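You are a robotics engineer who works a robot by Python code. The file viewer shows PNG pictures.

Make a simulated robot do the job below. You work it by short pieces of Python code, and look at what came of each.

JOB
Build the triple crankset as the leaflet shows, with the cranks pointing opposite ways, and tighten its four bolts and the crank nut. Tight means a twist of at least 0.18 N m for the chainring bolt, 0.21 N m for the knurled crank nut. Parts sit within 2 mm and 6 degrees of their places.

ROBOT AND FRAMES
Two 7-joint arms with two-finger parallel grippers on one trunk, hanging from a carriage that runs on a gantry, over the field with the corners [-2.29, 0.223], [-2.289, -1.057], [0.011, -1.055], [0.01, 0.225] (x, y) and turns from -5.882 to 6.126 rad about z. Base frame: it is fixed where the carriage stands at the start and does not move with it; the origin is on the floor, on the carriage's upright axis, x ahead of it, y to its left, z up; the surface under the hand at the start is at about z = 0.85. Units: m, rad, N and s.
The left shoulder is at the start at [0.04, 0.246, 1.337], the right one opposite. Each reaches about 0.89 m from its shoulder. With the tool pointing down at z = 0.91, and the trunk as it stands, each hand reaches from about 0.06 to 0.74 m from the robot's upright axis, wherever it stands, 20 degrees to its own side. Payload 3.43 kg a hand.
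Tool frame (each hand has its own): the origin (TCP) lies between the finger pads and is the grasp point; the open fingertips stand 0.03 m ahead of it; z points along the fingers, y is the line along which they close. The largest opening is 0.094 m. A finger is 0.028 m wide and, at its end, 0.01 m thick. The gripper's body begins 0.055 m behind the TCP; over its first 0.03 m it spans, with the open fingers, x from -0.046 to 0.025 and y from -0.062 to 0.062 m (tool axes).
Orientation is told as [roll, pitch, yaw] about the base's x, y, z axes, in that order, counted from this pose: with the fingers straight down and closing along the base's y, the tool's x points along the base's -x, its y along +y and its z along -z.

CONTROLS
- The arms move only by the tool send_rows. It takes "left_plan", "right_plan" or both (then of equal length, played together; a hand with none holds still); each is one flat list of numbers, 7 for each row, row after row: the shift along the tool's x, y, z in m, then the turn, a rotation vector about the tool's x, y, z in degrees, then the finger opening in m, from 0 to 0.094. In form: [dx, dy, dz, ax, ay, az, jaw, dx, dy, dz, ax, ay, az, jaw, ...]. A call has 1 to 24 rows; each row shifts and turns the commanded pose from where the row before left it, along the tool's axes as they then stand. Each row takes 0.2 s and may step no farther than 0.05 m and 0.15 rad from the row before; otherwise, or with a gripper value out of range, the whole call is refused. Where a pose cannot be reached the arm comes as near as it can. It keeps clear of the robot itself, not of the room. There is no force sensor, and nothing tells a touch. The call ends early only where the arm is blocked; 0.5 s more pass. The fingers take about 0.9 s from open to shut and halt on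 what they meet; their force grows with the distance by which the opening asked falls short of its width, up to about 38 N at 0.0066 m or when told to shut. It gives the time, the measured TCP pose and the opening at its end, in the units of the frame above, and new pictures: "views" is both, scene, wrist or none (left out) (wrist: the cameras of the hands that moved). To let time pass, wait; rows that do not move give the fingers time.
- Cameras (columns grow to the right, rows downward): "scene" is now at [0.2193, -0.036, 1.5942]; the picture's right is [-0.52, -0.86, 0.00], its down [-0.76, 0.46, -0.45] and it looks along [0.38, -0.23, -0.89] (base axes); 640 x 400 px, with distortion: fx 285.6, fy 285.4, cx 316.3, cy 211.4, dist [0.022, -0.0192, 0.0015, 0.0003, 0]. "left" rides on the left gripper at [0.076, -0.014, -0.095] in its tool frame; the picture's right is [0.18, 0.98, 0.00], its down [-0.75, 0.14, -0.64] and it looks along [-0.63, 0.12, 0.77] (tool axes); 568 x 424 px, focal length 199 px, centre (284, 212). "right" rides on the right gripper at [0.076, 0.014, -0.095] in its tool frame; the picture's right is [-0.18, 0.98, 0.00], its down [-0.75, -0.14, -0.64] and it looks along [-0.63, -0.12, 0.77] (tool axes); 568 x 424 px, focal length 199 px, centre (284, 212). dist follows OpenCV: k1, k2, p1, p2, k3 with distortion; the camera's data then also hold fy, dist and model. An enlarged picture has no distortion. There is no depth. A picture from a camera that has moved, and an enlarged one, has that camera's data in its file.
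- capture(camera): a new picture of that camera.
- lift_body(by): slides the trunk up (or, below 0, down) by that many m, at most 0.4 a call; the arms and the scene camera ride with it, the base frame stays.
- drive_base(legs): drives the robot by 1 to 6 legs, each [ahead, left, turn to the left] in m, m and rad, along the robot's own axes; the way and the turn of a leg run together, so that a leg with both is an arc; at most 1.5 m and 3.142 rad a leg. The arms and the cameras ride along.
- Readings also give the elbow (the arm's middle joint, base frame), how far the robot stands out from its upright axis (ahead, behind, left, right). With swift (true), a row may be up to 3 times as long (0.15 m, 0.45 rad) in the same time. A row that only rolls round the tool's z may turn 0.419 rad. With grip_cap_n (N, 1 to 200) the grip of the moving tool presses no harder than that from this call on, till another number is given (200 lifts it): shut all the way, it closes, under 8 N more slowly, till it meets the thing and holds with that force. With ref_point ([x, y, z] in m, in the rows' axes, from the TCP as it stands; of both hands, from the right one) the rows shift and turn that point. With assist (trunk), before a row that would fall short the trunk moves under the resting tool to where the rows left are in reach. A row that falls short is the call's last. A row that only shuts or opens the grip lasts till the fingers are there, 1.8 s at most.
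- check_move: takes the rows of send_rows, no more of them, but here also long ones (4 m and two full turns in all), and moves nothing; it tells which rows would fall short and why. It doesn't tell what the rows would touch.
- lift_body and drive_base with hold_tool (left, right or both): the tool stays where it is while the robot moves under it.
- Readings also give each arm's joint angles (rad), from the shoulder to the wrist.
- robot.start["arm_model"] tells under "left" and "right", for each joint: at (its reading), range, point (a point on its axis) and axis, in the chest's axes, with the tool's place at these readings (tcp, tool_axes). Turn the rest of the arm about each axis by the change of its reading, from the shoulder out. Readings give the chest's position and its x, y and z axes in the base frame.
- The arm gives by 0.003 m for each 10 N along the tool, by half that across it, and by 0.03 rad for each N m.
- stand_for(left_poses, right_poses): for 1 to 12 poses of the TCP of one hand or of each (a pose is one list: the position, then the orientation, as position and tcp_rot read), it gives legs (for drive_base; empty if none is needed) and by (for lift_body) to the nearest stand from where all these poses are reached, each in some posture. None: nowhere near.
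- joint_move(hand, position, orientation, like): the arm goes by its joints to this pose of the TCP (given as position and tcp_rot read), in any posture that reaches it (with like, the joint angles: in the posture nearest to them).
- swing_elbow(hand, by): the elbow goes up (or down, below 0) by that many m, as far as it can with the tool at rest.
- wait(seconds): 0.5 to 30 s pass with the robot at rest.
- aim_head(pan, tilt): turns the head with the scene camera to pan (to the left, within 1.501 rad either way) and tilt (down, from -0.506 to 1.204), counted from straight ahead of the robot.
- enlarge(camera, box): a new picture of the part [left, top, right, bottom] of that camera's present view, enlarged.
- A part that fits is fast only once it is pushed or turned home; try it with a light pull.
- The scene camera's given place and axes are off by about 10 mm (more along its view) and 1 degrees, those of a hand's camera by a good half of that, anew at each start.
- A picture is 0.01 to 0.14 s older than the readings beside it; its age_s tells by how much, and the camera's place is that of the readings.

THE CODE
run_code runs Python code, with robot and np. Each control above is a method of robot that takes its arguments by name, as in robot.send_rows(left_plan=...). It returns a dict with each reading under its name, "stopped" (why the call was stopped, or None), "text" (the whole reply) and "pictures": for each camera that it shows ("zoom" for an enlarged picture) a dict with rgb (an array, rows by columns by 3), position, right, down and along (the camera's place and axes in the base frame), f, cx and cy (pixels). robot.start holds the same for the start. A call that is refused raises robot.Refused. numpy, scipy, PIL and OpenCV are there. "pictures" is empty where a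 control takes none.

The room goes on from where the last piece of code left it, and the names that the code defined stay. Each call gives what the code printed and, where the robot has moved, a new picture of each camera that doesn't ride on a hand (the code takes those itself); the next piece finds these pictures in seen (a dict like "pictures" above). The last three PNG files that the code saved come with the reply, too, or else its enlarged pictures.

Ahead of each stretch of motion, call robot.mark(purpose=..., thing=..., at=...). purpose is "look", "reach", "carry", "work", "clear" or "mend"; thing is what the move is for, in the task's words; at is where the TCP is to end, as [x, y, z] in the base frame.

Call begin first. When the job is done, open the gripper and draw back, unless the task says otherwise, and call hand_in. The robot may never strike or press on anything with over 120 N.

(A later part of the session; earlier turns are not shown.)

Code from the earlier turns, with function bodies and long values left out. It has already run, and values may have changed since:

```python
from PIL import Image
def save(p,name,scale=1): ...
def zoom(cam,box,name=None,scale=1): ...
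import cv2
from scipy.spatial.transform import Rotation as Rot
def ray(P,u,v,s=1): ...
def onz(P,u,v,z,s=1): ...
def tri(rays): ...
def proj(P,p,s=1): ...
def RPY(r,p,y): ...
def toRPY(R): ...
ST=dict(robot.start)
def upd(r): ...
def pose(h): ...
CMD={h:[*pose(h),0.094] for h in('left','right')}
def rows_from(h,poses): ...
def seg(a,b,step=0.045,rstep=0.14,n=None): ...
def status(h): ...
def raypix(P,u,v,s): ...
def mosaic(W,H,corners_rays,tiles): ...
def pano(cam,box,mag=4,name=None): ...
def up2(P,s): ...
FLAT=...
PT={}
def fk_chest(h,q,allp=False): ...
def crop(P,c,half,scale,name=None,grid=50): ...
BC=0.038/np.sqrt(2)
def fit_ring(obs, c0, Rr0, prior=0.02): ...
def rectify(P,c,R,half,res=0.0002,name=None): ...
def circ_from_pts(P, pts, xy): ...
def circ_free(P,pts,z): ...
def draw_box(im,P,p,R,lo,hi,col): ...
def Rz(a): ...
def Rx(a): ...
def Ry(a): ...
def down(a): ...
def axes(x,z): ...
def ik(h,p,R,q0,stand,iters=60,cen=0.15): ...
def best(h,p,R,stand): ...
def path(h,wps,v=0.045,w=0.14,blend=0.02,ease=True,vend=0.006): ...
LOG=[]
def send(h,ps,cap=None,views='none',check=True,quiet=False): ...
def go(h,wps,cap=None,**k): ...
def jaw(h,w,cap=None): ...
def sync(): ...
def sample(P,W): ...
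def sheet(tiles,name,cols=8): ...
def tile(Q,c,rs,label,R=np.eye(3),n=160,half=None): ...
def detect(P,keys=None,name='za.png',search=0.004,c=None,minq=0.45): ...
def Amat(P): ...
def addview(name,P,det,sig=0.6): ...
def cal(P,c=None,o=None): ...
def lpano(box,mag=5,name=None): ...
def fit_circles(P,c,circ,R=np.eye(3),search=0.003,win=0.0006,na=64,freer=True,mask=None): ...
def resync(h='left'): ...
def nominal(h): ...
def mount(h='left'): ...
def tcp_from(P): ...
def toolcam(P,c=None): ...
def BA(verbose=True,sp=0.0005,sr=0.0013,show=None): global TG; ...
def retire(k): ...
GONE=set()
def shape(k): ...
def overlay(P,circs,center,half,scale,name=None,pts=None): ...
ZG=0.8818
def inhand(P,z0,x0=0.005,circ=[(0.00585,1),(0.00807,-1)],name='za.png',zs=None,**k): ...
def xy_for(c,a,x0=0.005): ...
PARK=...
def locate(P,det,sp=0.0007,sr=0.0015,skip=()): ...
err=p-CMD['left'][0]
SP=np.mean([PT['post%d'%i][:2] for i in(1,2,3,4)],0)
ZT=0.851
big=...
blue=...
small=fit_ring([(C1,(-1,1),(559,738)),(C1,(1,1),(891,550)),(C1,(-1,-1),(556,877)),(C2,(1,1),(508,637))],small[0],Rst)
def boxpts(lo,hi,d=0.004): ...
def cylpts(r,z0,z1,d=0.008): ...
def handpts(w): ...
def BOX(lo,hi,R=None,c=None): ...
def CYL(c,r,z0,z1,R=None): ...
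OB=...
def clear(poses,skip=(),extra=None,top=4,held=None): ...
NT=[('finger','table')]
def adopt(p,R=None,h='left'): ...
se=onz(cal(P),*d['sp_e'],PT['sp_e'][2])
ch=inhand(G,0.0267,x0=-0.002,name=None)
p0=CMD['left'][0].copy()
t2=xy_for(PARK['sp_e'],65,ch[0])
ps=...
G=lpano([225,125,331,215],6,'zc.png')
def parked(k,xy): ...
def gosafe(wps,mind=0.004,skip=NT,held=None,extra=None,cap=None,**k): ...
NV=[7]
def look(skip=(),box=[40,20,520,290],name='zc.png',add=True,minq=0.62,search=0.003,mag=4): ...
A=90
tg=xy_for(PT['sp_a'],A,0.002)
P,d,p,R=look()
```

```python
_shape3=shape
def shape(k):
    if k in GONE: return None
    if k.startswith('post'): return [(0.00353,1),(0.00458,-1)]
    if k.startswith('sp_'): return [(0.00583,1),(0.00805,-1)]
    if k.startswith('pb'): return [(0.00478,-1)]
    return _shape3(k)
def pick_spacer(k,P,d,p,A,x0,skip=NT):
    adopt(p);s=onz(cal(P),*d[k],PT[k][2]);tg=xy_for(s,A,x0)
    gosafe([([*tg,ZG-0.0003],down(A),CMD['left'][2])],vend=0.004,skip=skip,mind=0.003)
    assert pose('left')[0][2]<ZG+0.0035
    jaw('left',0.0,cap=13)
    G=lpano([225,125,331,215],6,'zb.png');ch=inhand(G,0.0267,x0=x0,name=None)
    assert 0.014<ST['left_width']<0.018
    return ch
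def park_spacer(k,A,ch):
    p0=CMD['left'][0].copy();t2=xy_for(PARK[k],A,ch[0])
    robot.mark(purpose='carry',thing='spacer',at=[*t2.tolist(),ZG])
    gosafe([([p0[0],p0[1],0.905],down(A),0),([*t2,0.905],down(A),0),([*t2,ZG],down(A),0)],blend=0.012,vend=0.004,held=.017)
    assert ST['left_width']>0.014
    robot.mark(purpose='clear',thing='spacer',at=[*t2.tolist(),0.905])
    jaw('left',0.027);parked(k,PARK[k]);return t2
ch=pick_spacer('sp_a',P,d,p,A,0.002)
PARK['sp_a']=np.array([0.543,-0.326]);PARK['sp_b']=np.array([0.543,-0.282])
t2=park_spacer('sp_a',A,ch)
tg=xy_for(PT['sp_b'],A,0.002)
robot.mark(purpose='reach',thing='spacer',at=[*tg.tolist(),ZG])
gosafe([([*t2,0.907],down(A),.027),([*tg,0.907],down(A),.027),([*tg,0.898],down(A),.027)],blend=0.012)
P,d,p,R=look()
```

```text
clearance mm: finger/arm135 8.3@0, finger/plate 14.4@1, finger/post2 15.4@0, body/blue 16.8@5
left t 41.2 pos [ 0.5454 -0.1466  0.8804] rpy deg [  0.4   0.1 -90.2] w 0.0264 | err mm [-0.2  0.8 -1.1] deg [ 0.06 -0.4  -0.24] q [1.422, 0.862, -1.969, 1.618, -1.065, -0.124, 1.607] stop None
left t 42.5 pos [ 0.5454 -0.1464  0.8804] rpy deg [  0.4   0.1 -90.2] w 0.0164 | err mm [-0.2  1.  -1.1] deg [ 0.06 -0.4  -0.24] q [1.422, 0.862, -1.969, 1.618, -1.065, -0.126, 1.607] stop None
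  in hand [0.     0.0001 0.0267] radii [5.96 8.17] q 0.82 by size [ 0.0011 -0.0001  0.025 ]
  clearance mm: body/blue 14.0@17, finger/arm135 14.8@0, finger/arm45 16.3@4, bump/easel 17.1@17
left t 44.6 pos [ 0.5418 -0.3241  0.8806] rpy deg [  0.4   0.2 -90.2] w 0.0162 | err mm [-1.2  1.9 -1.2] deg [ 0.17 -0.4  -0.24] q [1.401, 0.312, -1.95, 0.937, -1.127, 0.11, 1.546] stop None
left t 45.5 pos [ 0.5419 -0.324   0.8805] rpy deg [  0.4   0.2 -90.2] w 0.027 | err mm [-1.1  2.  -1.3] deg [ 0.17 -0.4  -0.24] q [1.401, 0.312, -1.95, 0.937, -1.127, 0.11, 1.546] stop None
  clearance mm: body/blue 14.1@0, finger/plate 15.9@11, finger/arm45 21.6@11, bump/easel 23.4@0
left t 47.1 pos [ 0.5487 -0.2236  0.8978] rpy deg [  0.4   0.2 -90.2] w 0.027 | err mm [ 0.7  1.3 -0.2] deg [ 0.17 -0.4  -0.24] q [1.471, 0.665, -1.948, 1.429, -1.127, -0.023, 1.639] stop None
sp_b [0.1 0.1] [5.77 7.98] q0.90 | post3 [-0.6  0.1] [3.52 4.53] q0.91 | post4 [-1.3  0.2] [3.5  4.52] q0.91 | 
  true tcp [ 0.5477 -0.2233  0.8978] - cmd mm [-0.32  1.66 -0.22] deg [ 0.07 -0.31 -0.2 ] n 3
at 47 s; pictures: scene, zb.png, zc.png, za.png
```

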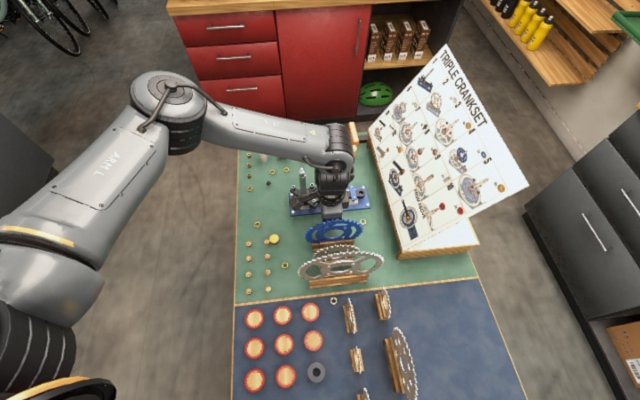

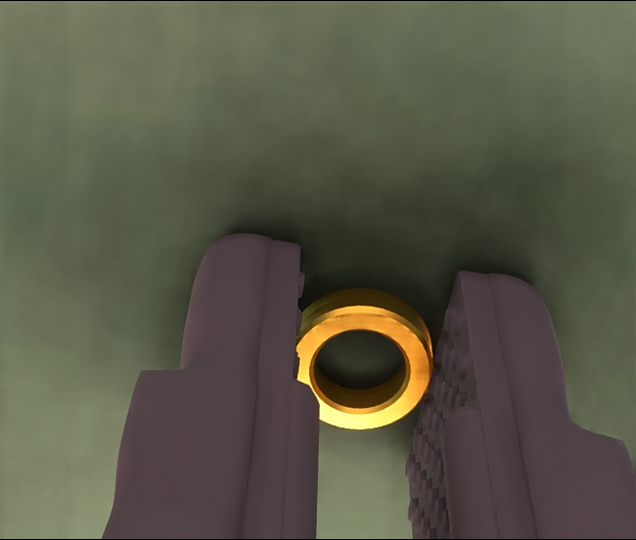

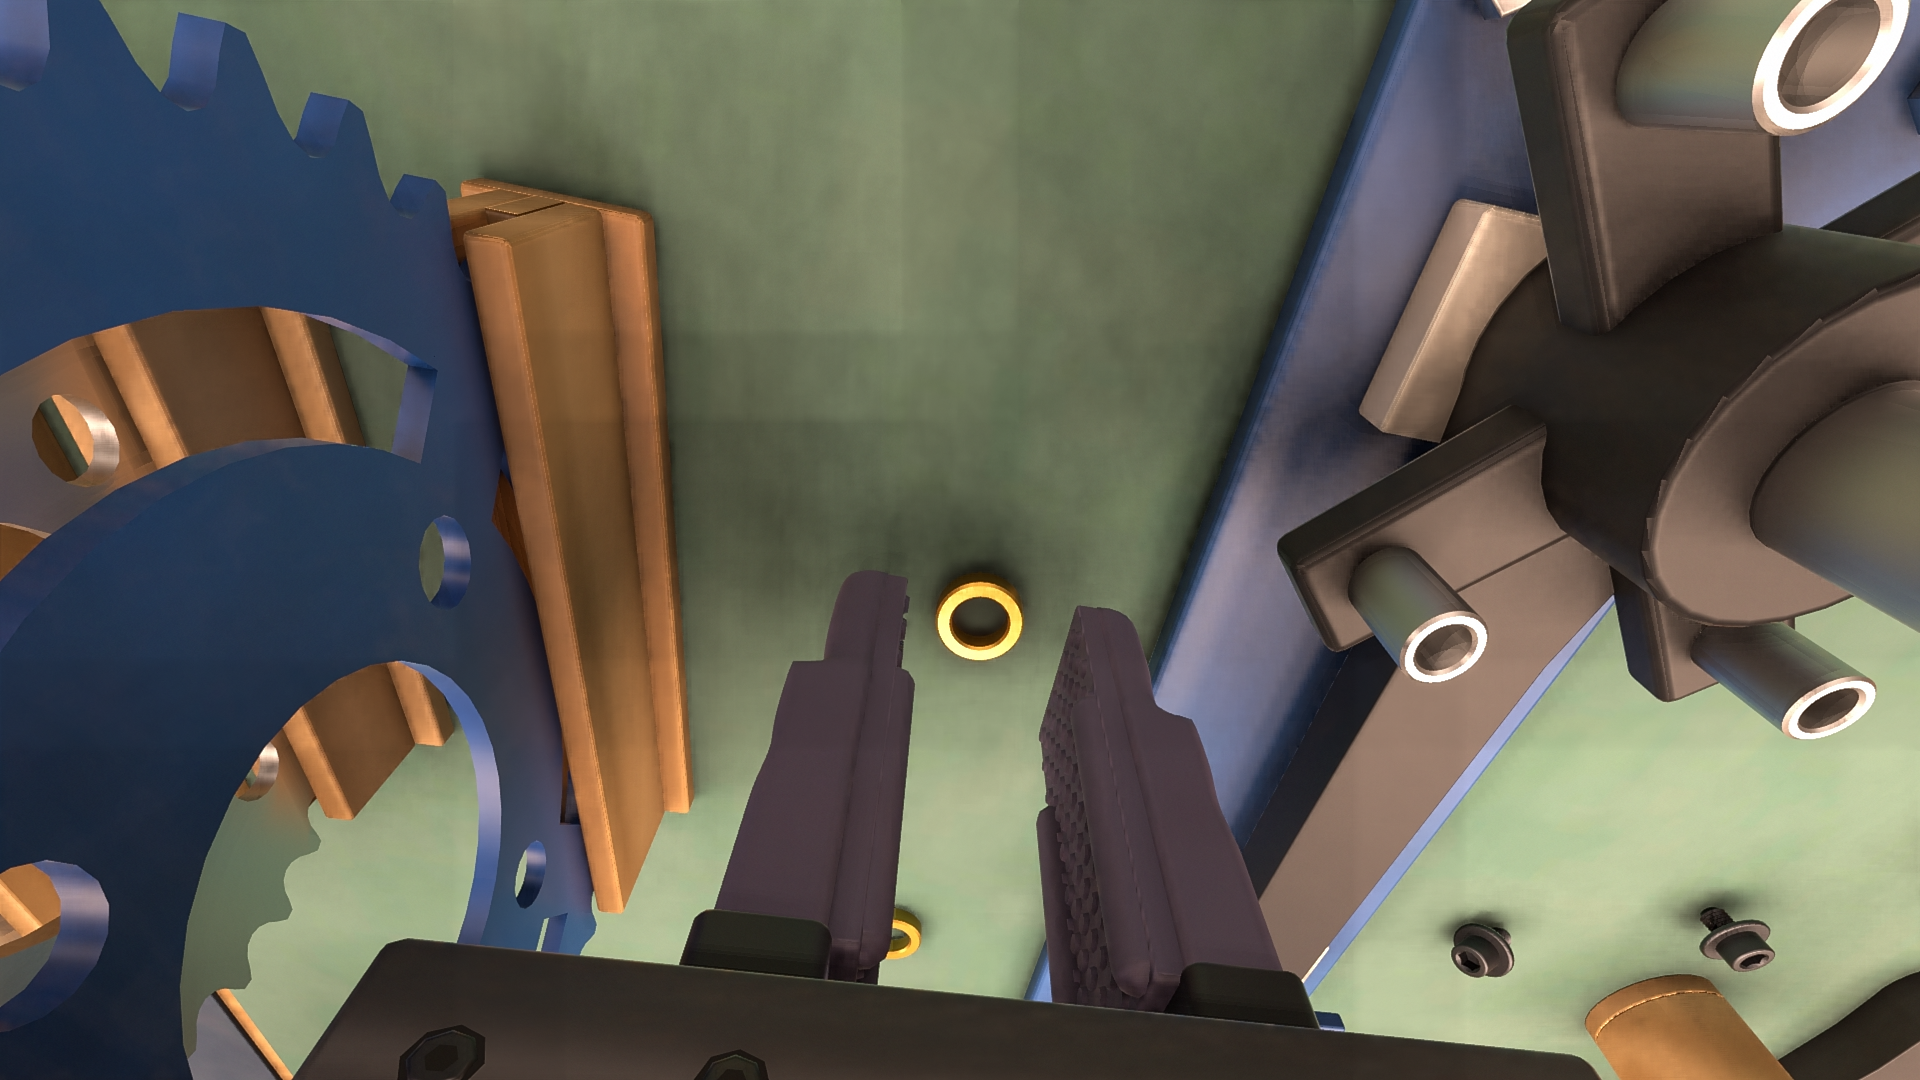

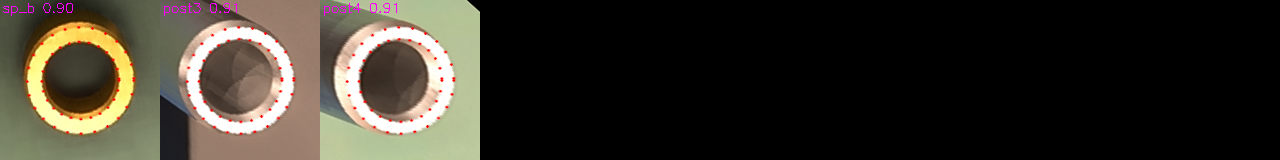

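```python
PB=P
ch=pick_spacer('sp_b',P,d,p,A,0.002)
t2=park_spacer('sp_b',A,ch)
Q=cal(PB);c,Rr=blue;T=[]
for (i,j) in((-1,-1),(1,-1),(1,1)):
    cc=c+Rr@[i*BC,j*BC,-0.0033]
    T.append(rectify(Q,cc,Rr,0.012,0.00005)[:480,:480])
for t in T:
    for m in range(0,480,20): cv2.line(t,(m,236),(m,244),(255,0,0),1);cv2.line(t,(236,m),(244,m),(255,0,0),1)
sheet(T,'za.png',3);print(Q['position'])
```

```text
clearance mm: finger/plate 12.7@5, body/blue 18.9@0, finger/arm45 20.9@0, finger/bluestand 24.9@0
left t 48.0 pos [ 0.5494 -0.2252  0.8808] rpy deg [  0.4   0.1 -90.2] w 0.027 | err mm [ 1.4 -0.2 -0.7] deg [ 0.06 -0.4  -0.24] q [1.426, 0.634, -1.958, 1.367, -1.086, -0.028, 1.616] stop None
left t 49.5 pos [ 0.5494 -0.2252  0.8807] rpy deg [  0.4   0.1 -90.2] w 0.0157 | err mm [ 1.4 -0.2 -0.8] deg [ 0.06 -0.4  -0.24] q [1.426, 0.634, -1.958, 1.367, -1.086, -0.028, 1.616] stop None
  in hand [ 0.0022 -0.      0.0267] radii [5.93 8.12] q 0.73 by size [ 0.0029 -0.0002  0.0256]
  clearance mm: body/blue 14.0@11, finger/plate 17.7@0, wrist/blue 23.2@11, finger/bluestand 25.1@9
left t 51.0 pos [ 0.5423 -0.2842  0.8804] rpy deg [  0.4   0.2 -90.2] w 0.0157 | err mm [-0.7  0.  -1.4] deg [ 0.17 -0.4  -0.24] q [1.405, 0.454, -1.932, 1.141, -1.115, 0.033, 1.588] stop None
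left t 51.8 pos [ 0.5422 -0.2842  0.8803] rpy deg [  0.4   0.2 -90.2] w 0.0266 | err mm [-0.8  0.  -1.5] deg [ 0.17 -0.4  -0.24] q [1.405, 0.454, -1.932, 1.141, -1.115, 0.033, 1.588] stop None
[ 0.5325 -0.1471  0.9893]
at 52 s; pictures: scene, zb.png, za.png
```

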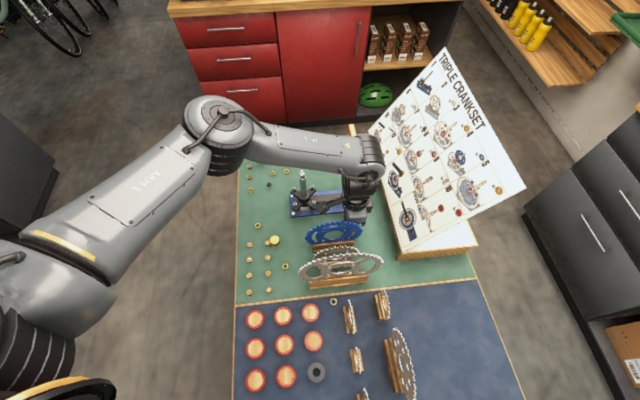

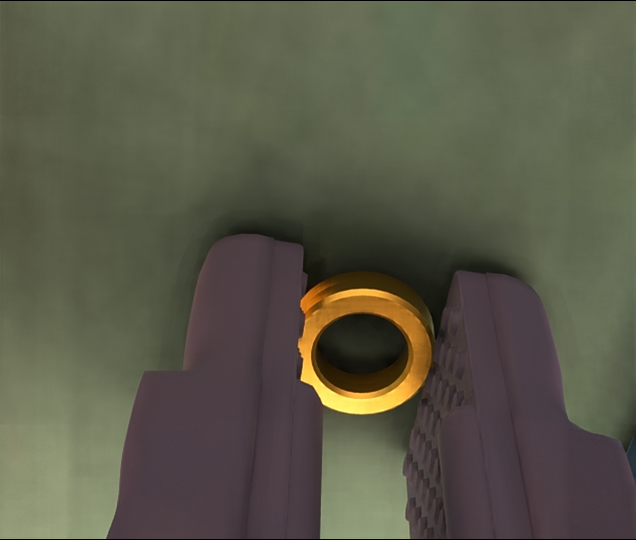

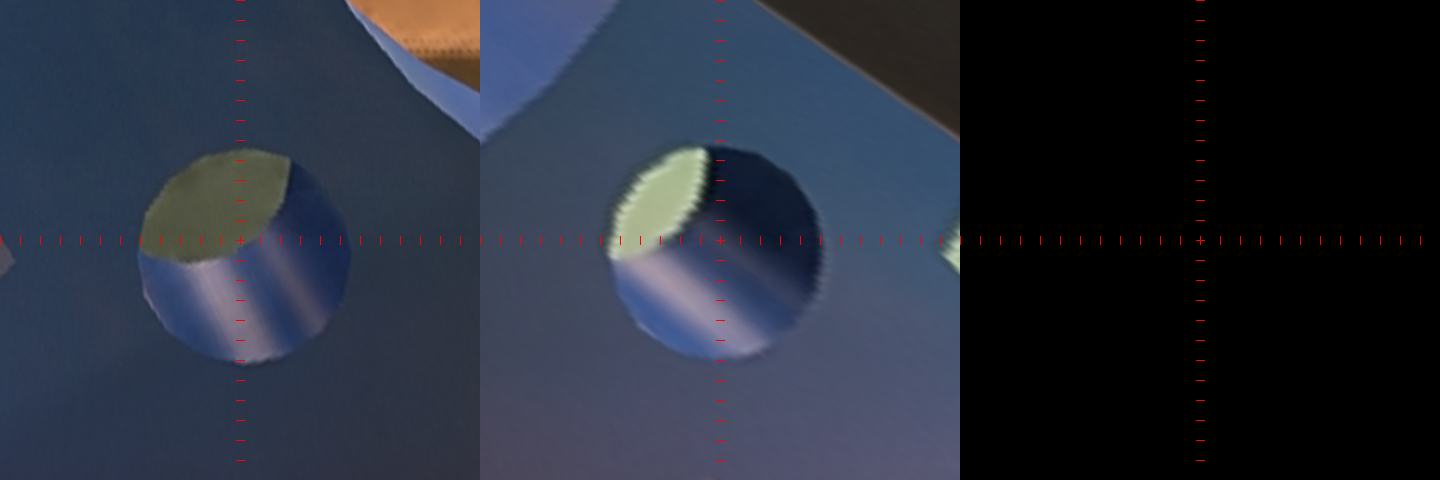

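```python
for k in('sp_a','sp_b','sp_c','sp_d','sp_e','sp_f','sp_g','sp_h'): OB[k]=CYL(PT[k],.0085,ZT,.856)
A=90;bx=big[0][0]+0.0015;by=big[0][1];bz=big[0][2]
robot.mark(purpose='reach',thing='big chainring',at=[float(bx),float(by),float(bz+0.07)])
p0=CMD['left'][0].copy()
gosafe([([p0[0],p0[1],0.93],down(A),.027),([p0[0]-0.003,p0[1]+0.01,1.06],down(A),.03),([0.46,-0.245,1.125],down(A),.03),([bx,by,1.125],down(A),.03),([bx,by,1.09],down(A),.03)],blend=0.03,skip=NT+['sp_b'])
P,d,p,R=look(box=[20,0,500,290],mag=4,minq=0.7,skip=['sp_a','sp_b','sp_e','sp_h'])
```

```text
clearance mm: finger/big 13.5@23, body/blue 13.9@3, finger/plate 17.8@0, finger/bluestand 20.1@0
left t 54.6 pos [ 0.3797 -0.225   1.0886] rpy deg [  0.2   0.  -90.1] w 0.0307 | err mm [ 0.8  0.2 -1.4] deg [-0.   -0.23 -0.07] q [1.972, 0.557, -2.002, 2.061, -1.229, 0.199, 2.332] stop None
sp_g [0.7 0.5] [5.64 8.15] q1.00 | post2 [-0.4  0.5] [3.16 4.9 ] q0.93 | post3 [-0.4  0.7] [3.14 4.93] q0.89 | post4 [-0.5  0.7] [3.11 4.92] q0.80 | pb1 [-0.1  0.5] [4.82] q0.75 | pb3 [-0.3  1.4] [4.97] q0.78 | hole [-0.3  1.4] [6.71] q1.00 | keyh [-1.2  1.6] [18.05] q0.94 | 
  true tcp [ 0.3785 -0.2261  1.0884] - cmd mm [-0.36 -0.9  -1.57] deg [ 0.08 -0.2  -0.09] n 8
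at 55 s; pictures: scene, zc.png, za.png
```

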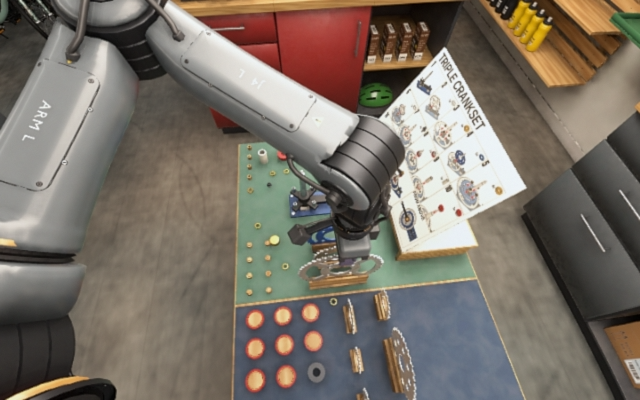

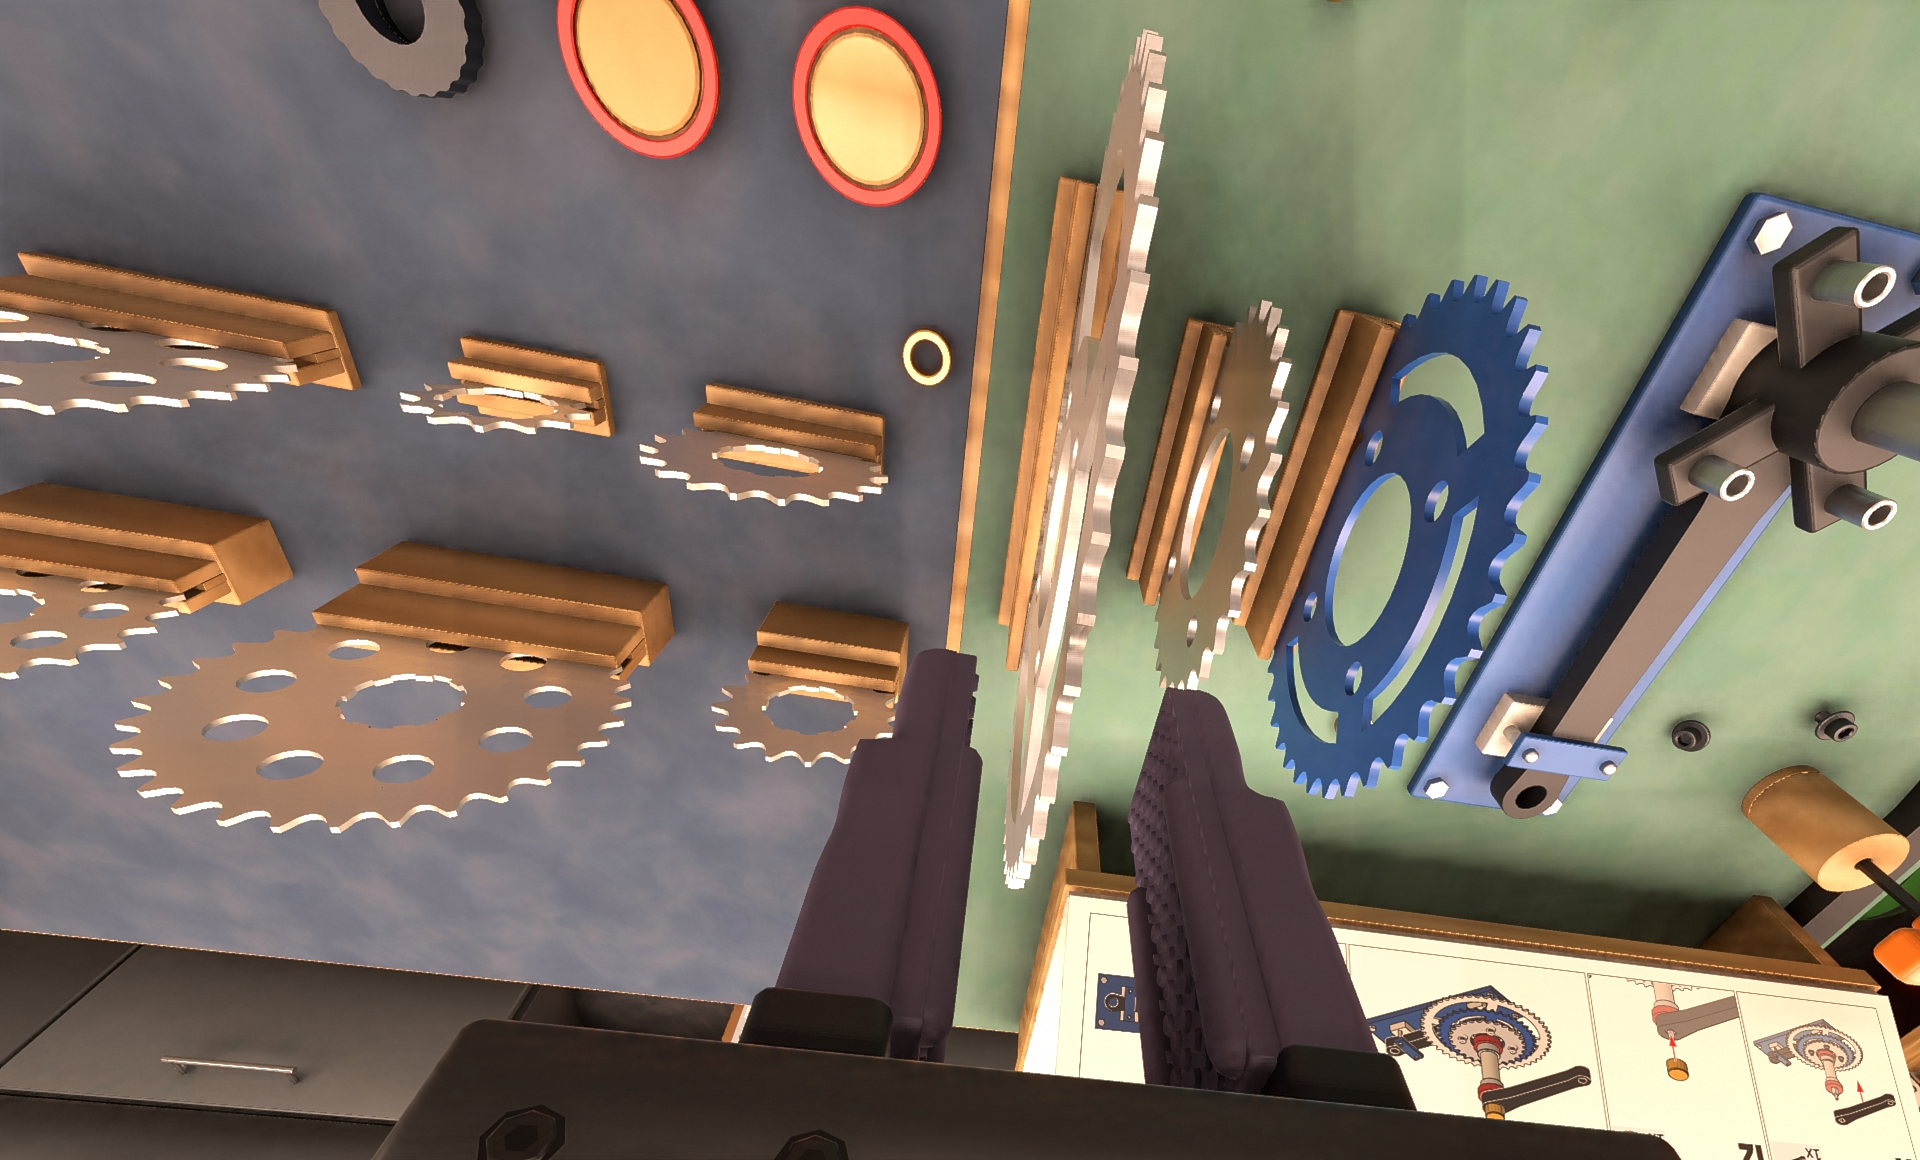

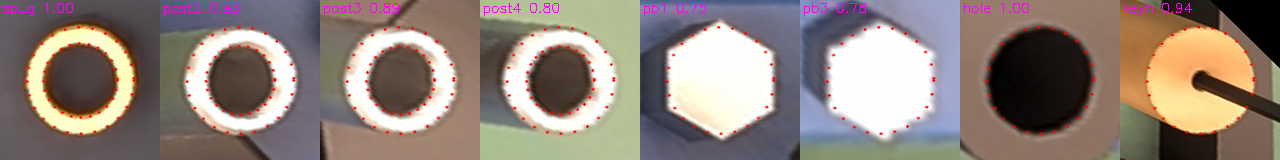

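```python
NTEETH={'big':48,'blue':36,'small':28};RT={'big':0.0991,'blue':0.0749,'small':0.0587};TH=0.003
def teeth(k):
    n=NTEETH[k];a=(np.arange(n)+0.5)*2*np.pi/n;return np.stack([RT[k]*np.cos(a),RT[k]*np.sin(a),0*a],1)
def draw_ring(Q,k,c,R,im=None,col=(255,0,0),holes=True):
    """c: centre of the face that R's z points out of"""
    im=Q['rgb'].copy() if im is None else im
    def pt(X): return (proj(Q,c+X@R.T)*16).round().astype(int)
    T=teeth(k)
    for a,b in zip(pt(T),pt(T-[0,0,TH])): cv2.line(im,tuple(a),tuple(b),col,1,cv2.LINE_AA,4)
    th=np.linspace(0,2*np.pi,24,endpoint=False);U=np.stack([np.cos(th),np.sin(th),0*th],1)
    if holes:
        for i in(-1,1):
            for j in(-1,1):
                for a in pt(U[::2]*.0053+[i*BC,j*BC,0]): cv2.circle(im,tuple(a),14,col,-1,cv2.LINE_AA,4)
        for a in pt(U*.026): cv2.circle(im,tuple(a),14,col,-1,cv2.LINE_AA,4)
    return im
Q=crop(cal(P),(1270,460),(330,440),2);im=draw_ring(Q,'big',*big);draw_ring(Q,'small',*small,im);draw_ring(Q,'blue',*blue,im);Image.fromarray(im).save('za.png')
adopt(p)
def ring_load(k,rg):
    th=np.linspace(0,2*np.pi,72,endpoint=False);U=np.stack([np.cos(th),0*th,np.sin(th)],1)
    return np.vstack([U*r_+[0,y,rg] for r_ in np.linspace(.026,RT[k],6) for y in(-.0015,.0015)])
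RH=axes([-1,0,0],[0,-1,0])
def ring_wps(L,rg): return [(np.array(c,float)-R@[0,0,rg],R,0) for c,R in L]
def slerp(Ra,Rb,t): return Ra@Rot.from_rotvec(Rot.from_matrix(Ra.T@Rb).as_rotvec()*t).as_matrix()
rg=0.070;R0_=down(90)
L=[([bx,by,1.02],R0_),([bx+0.01,by+0.01,1.075],slerp(R0_,RH,0.1)),([0.47,-0.19,1.11],slerp(R0_,RH,0.5)),([0.57,-0.168,1.085],slerp(R0_,RH,0.9)),([*SP,1.055],RH),([*SP,1.0],RH),([*SP,0.92],RH)]
keep=list(CMD['left']);CMD['left']=[np.array([bx,by,bz+rg]),R0_,0.0]
ps=path('left',ring_wps(L,rg),blend=0.03);CMD['left']=keep
print(len(ps));clear(ps[2:],['big','bigstand'],ring_load('big',rg),top=8,held=.003)
q=np.array(ST['left_joint angles']);STAND=[0,0,1.336,-49.7]
for p_,R_,_ in ps:
    q,e,m=ik('left',p_,R_,q,STAND,15,0.05);print(p_,q.round(2),round(e,4),round(m,2))
```

```text
23
  clearance mm: load/post3 9.5@20, load/post2 9.5@20, load/post1 9.5@20, load/post4 9.5@20, load/hub 11.0@20, finger/post1 13.3@20, finger/post2 13.4@20, load/spindle 17.5@16
[ 0.3789 -0.2252  1.0437] [ 1.89  0.54 -2.06  2.03 -1.17  0.11  2.32] 0.0 0.3
[ 0.3794 -0.2246  1.0729] [ 1.95  0.55 -2.03  2.06 -1.19  0.17  2.33] 0.0 0.27
[ 0.3861 -0.2175  1.1115] [ 2.03  0.65 -2.    2.11 -1.19  0.24  2.35] 0.0 0.27
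[ 0.3985 -0.2059  1.1389] [ 2.08  0.8  -1.97  2.15 -1.17  0.29  2.36] 0.0 0.3
[ 0.4135 -0.1953  1.1462] [ 2.07  0.94 -1.96  2.18 -1.13  0.29  2.35] 0.0 0.34
[ 0.4291 -0.1852  1.1482] [ 2.05  1.08 -1.95  2.19 -1.08  0.29  2.33] 0.0 0.32
[ 0.4448 -0.175   1.1503] [ 2.02  1.21 -1.93  2.2  -1.03  0.31  2.32] 0.0 0.32
[ 0.4604 -0.1648  1.1523] [ 1.98  1.33 -1.91  2.19 -0.97  0.33  2.3 ] 0.0 0.32
[ 0.476  -0.1546  1.1544] [ 1.94  1.44 -1.89  2.18 -0.9   0.36  2.3 ] 0.0 0.33
[ 0.4914 -0.1449  1.1547] [ 1.89  1.53 -1.88  2.17 -0.81  0.4   2.3 ] 0.0 0.35
[ 0.5055 -0.1369  1.1476] [ 1.82  1.61 -1.9   2.15 -0.69  0.43  2.31] 0.0 0.37
[ 0.5192 -0.1298  1.1375] [ 1.76  1.66 -1.93  2.12 -0.53  0.46  2.33] 0.0 0.39
[ 0.5329 -0.1226  1.1273] [ 1.7   1.7  -1.98  2.09 -0.36  0.49  2.37] 0.0 0.42
[ 0.5466 -0.1154  1.1172] [ 1.64  1.71 -2.04  2.05 -0.17  0.53  2.43] 0.0 0.46
[ 0.5603 -0.1083  1.107 ] [ 1.59  1.71 -2.11  2.01  0.04  0.55  2.52] 0.0 0.45
[ 0.5751 -0.1012  1.0957] [ 1.53  1.68 -2.19  1.95  0.29  0.57  2.63] 0.0 0.37
[ 0.599  -0.0949  1.076 ] [ 1.45  1.58 -2.28  1.83  0.61  0.56  2.8 ] 0.0 0.2
[ 0.6202 -0.0908  1.0456] [ 1.28  1.43 -2.3   1.66  0.93  0.52  2.99] 0.0 0.01
[ 0.6237 -0.0901  1.0042] [ 1.01  1.32 -2.13  1.51  1.07  0.51  3.  ] 0.0147 0.0
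[ 0.6237 -0.0901  0.9607] [ 0.71  1.22 -1.86  1.36  1.08  0.56  3.  ] 0.0179 0.0
[ 0.6237 -0.0901  0.9374] [ 0.53  1.17 -1.63  1.28  1.03  0.63  3.  ] 0.0098 0.0
[ 0.6237 -0.0901  0.9258] [ 0.44  1.14 -1.51  1.24  0.99  0.67  3.  ] 0.0023 0.0
[ 0.6237 -0.0901  0.92  ] [ 0.4   1.12 -1.45  1.22  0.97  0.7   2.99] 0.0 0.01
at 55 s; pictures: za.png
```

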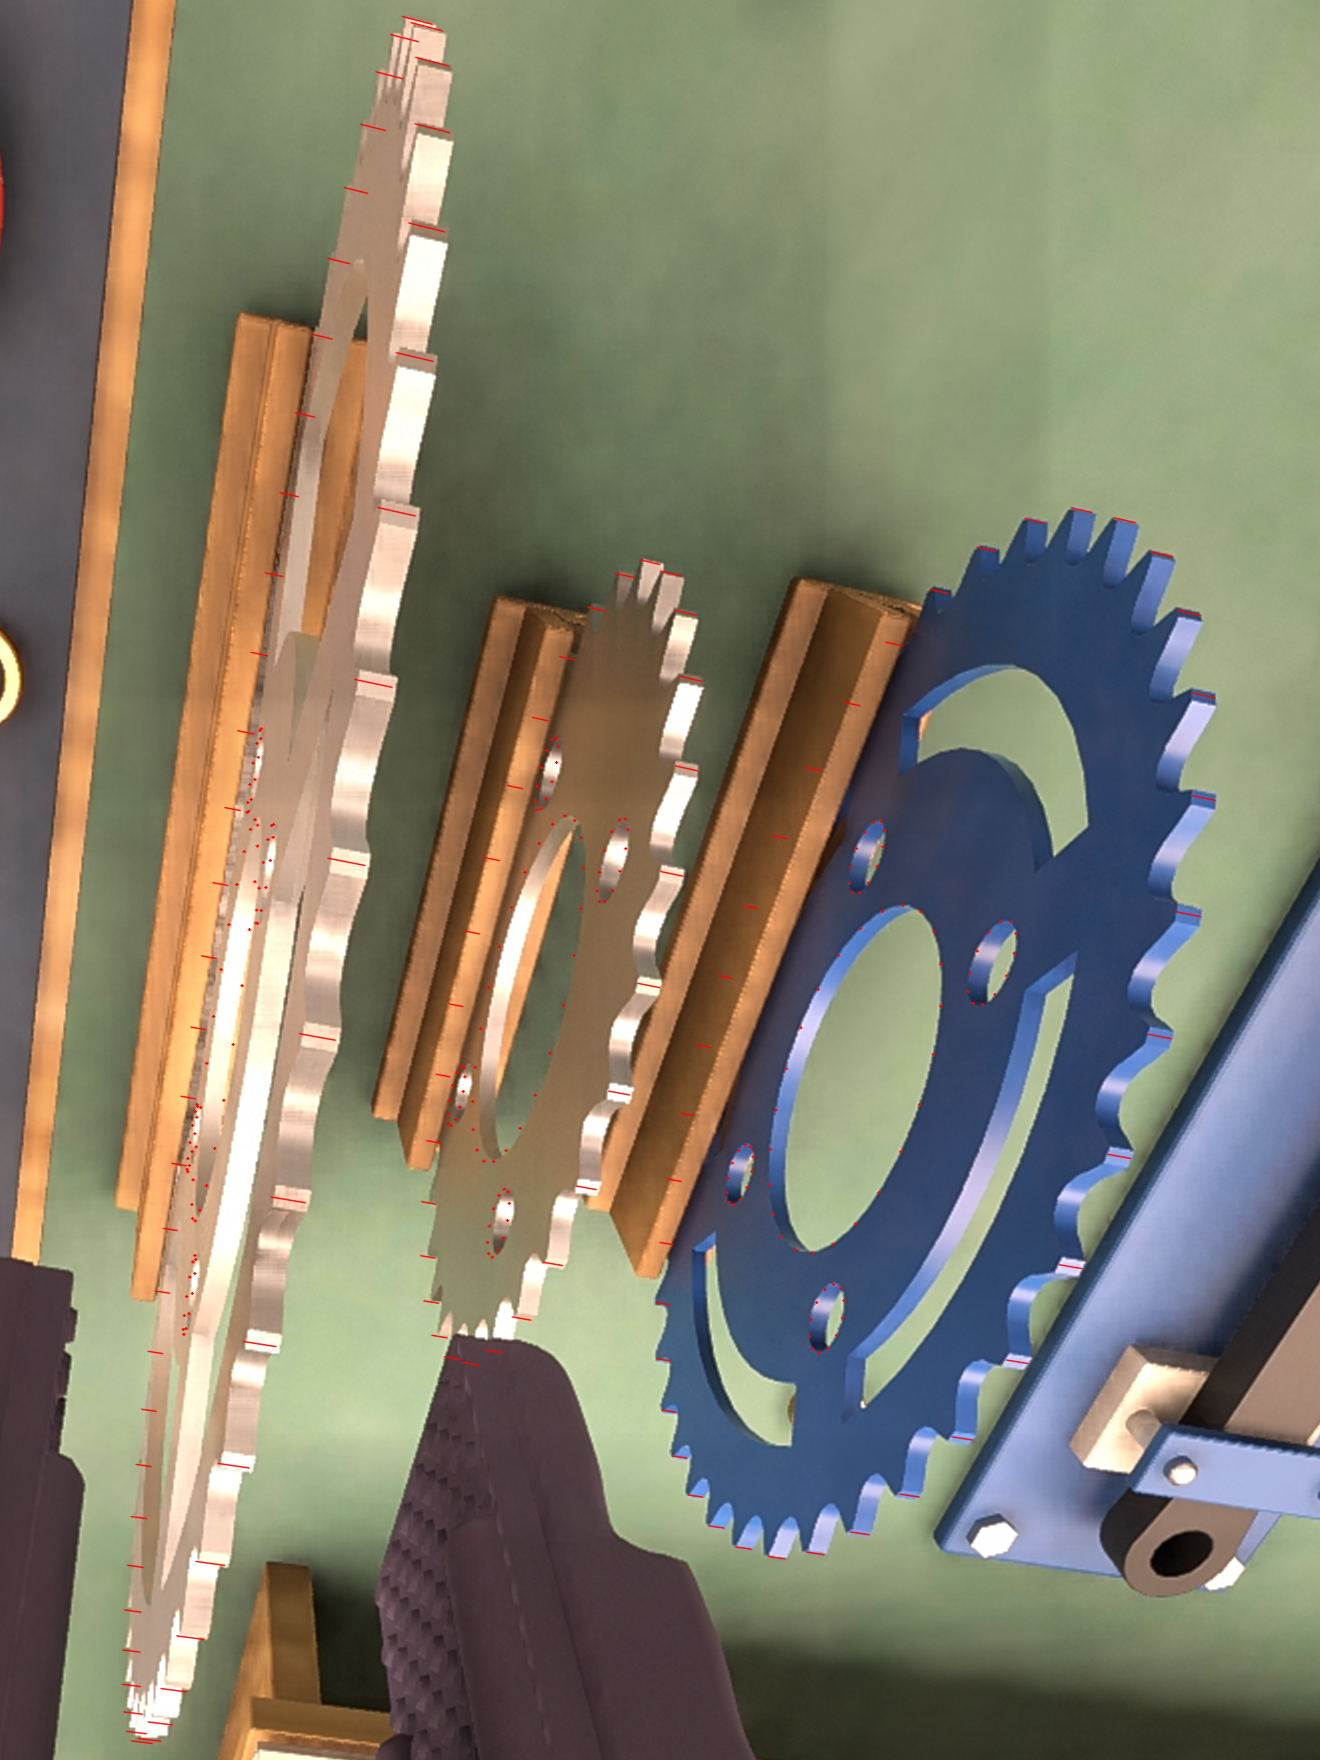

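```python
G0=(np.array([bx,by,bz+rg]),R0_,0.03)
for nm,RHx in(('-X',RH),('+X',axes([1,0,0],[0,-1,0]))):
    L=[([bx,by,1.02],R0_),([bx+0.01,by+0.01,1.075],slerp(R0_,RHx,0.1)),([0.47,-0.19,1.11],slerp(R0_,RHx,0.5)),([0.57,-0.168,1.085],slerp(R0_,RHx,0.9)),([*SP,1.055],RHx),([*SP,1.0],RHx),([*SP,0.895],RHx)]
    print(nm,robot.check_move(left_plan=rows_from('left',[G0]+ring_wps(L,rg)))['text'])
```

```text
-X every row is in reach
+X left hand would fall short: row 4, 5, 6, 7 (row 4: joint 4, 5 at its end (1 is at the shoulder); short by 0.045 m and 0.419 rad; another posture of the arm reaches the last pose; with assist the robot looks for a place from which the rows are in reach)
at 55 s; pictures: scene
```

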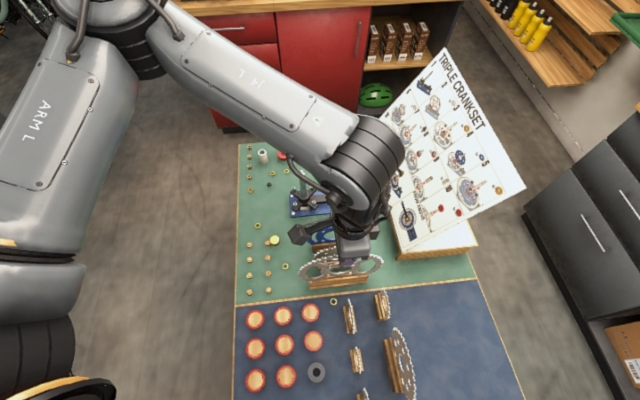

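```python
gosafe([([bx+0.0003,by,bz+rg],R0_,0.016)],skip=NT+['big'],v=0.03)
jaw('left',0.0,cap=200)
Pg=lpano([150,0,400,290],4,'zb.png')
robot.mark(purpose='carry',thing='big chainring',at=[float(SP[0]),float(SP[1]+rg),0.895])
L=[([bx+0.0003,by,1.02],R0_),([bx+0.01,by+0.01,1.075],slerp(R0_,RH,0.1)),([0.47,-0.19,1.11],slerp(R0_,RH,0.5)),([0.57,-0.168,1.09],slerp(R0_,RH,0.9)),([*SP,1.06],RH)]
assert 0.001<ST['left_width']<0.004
ps=path('left',ring_wps(L,rg),blend=0.03,w=0.12);clear(ps[2:],['big','bigstand'],ring_load('big',rg),held=.003)
send('left',ps)
del OB['big']
Ph=lpano([150,0,400,290],4,'zc.png')
Sh=pano('scene',[255,135,365,225],6,'za.png')
```

```text
clearance mm: finger/small 35.7@9, finger/blue 75.0@9, body/blue 91.7@9, finger/bigstand 98.7@9
left t 56.0 pos [ 0.3783 -0.2244  1.0268] rpy deg [  0.2   0.1 -90.1] w 0.0159 | err mm [-0.9  0.8  0.5] deg [ 0.11 -0.23 -0.07] q [1.862, 0.529, -2.073, 2.018, -1.152, 0.079, 2.309] stop None
left t 56.5 pos [ 0.3784 -0.2244  1.0268] rpy deg [  0.2   0.1 -90. ] w 0.0067 | err mm [-0.8  0.8  0.5] deg [ 0.11 -0.23 -0.01] q [1.862, 0.529, -2.073, 2.018, -1.152, 0.079, 2.309] stop None
Traceback (most recent call last):
  File "code39", line 7, in <module>
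    assert 0.001<ST['left_width']<0.004
           ^^^^^^^^^^^^^^^^^^^^^^^^^^^^
AssertionError
at 57 s; pictures: scene, zb.png
```

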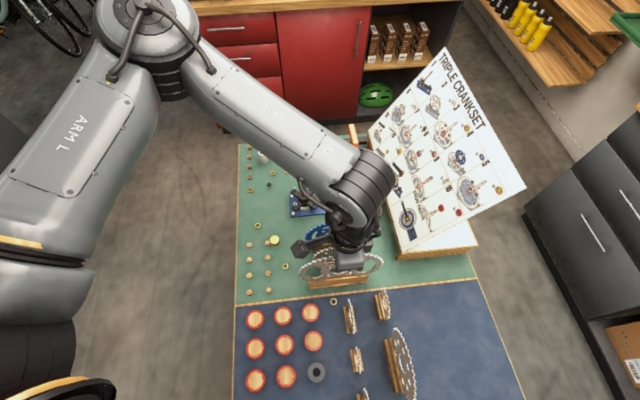

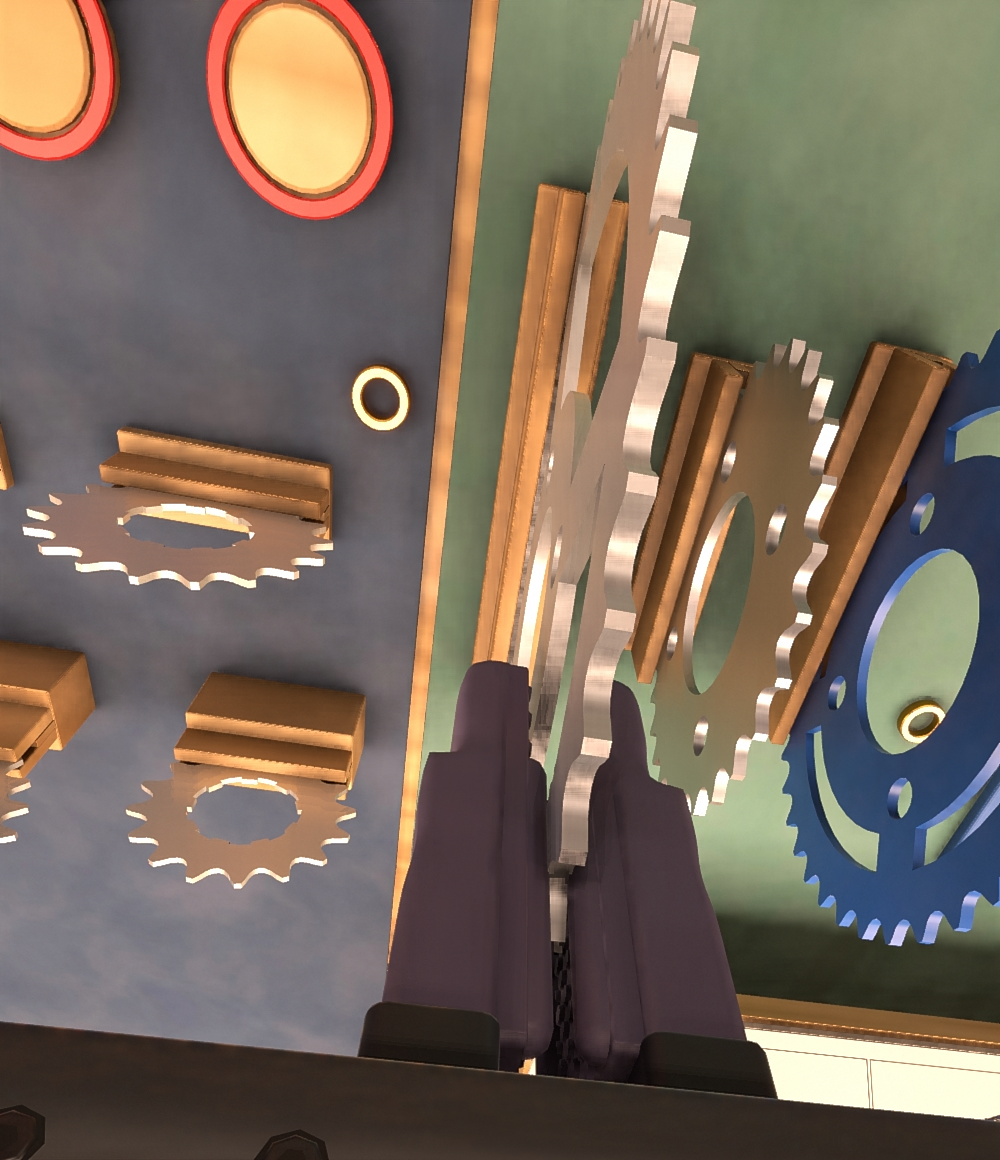

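```python
r=robot.capture(camera='left');print(r['text']);print(LOG[-1])
```

```text
taken
time: 56.5
left_position: [0.3784, -0.2244, 1.0268]
left_tcp_rot: [0.004, 0.002, -1.571]
left_width: 0.0067
left_joint angles: [1.862, 0.529, -2.073, 2.018, -1.152, 0.079, 2.309]
left_elbow: [0.5177, -0.0041, 1.4094]
right_position: [-0.0632, -0.4333, 1.2092]
right_tcp_rot: [0.0, 0.001, -0.867]
right_width: 0.094
right_joint angles: [-0.201, 1.99, 0.618, 2.51, -1.438, 0.55, 2.719]
right_elbow: [-0.3573, -0.4268, 1.4833]
left joints allow a turn about the tool's z of: [5.411, -0.698]
trunk travel left (down, up): [-0.649, 0.132]
robot x, y, heading: [-0.001, 0.0012, -0.865]
stands out: [0.467, 0.094, 0.47, 0.625]
chest position: [0.0004, 0.0005, 1.335]
chest axes: [[0.6467, -0.7628, 0.0], [0.7628, 0.6467, 0.0], [0.0, 0.0, 1.0]]
head pan, tilt: [0.752, 1.051]
at 57 s; pictures: none, as the robot has not moved
```

```python
robot.mark(purpose='reach',thing='big chainring',at=[float(bx),float(by),float(bz+rg)])
r=upd(robot.wait(seconds=0.5));status('left')
Pg=lpano([230,120,340,280],6,'zb.png')
```

```text
left t 57.0 pos [ 0.3784 -0.2244  1.0268] rpy deg [  0.2   0.1 -90. ] w 0.0067 | err mm [-0.8  0.8  0.5] deg [ 0.11 -0.23 -0.01] q [1.862, 0.529, -2.073, 2.018, -1.152, 0.079, 2.309] stop None
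at 57 s; pictures: scene, zb.png
```

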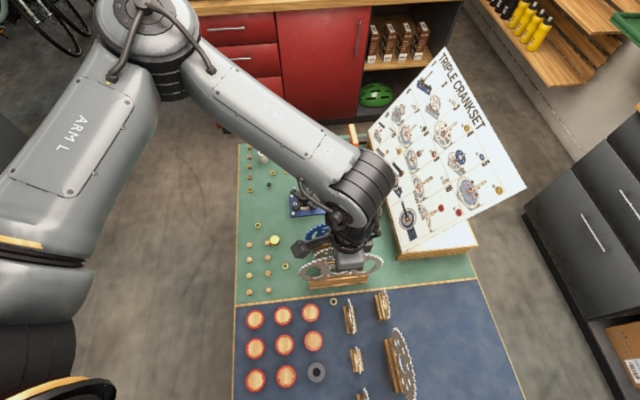

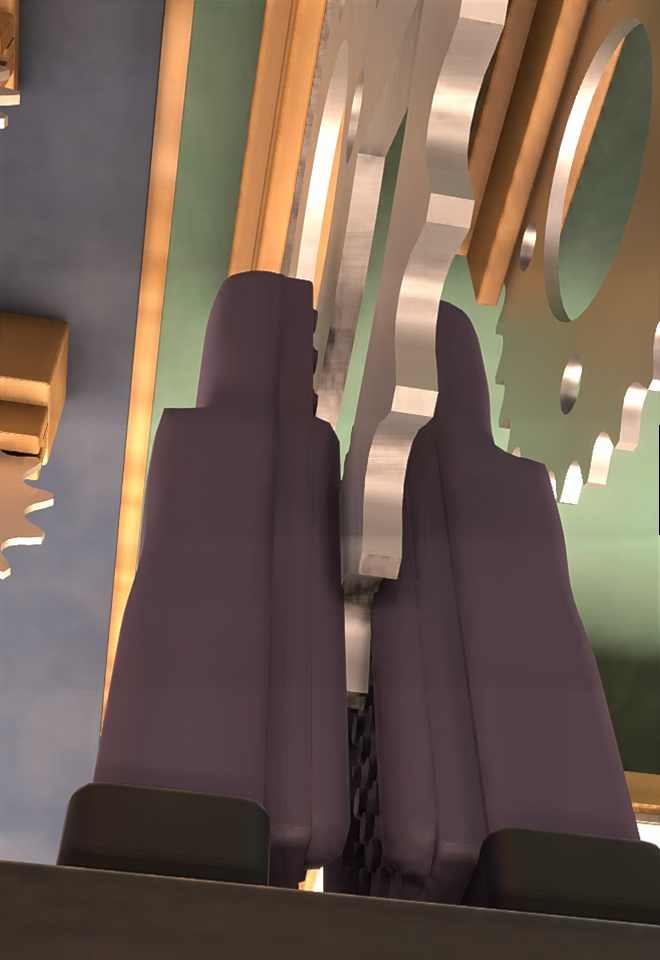

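```python
robot.mark(purpose='carry',thing='big chainring',at=[float(SP[0]),float(SP[1]+rg),0.895])
ps=path('left',ring_wps(L,rg),blend=0.03,w=0.12);clear(ps[2:],['big','bigstand'],ring_load('big',rg),held=.007)
send('left',ps)
del OB['big']
Ph=lpano([150,0,400,290],4,'zc.png')
Sh=pano('scene',[255,125,365,225],6,'za.png')
```

```text
clearance mm: load/small 38.8@4, load/thread 43.0@19, finger/thread 43.5@19, finger/spindle 47.8@19
left t 62.0 pos [ 0.6269 -0.0896  1.0602] rpy deg [-90.   -0.2  -0.3] w 0.0067 | err mm [3.2 0.5 0.2] deg [-0.01 -0.17 -0.34] q [1.414, 1.475, -2.375, 1.7, 0.883, 0.534, 2.997] stop None
at 62 s; pictures: scene, zc.png, za.png
```

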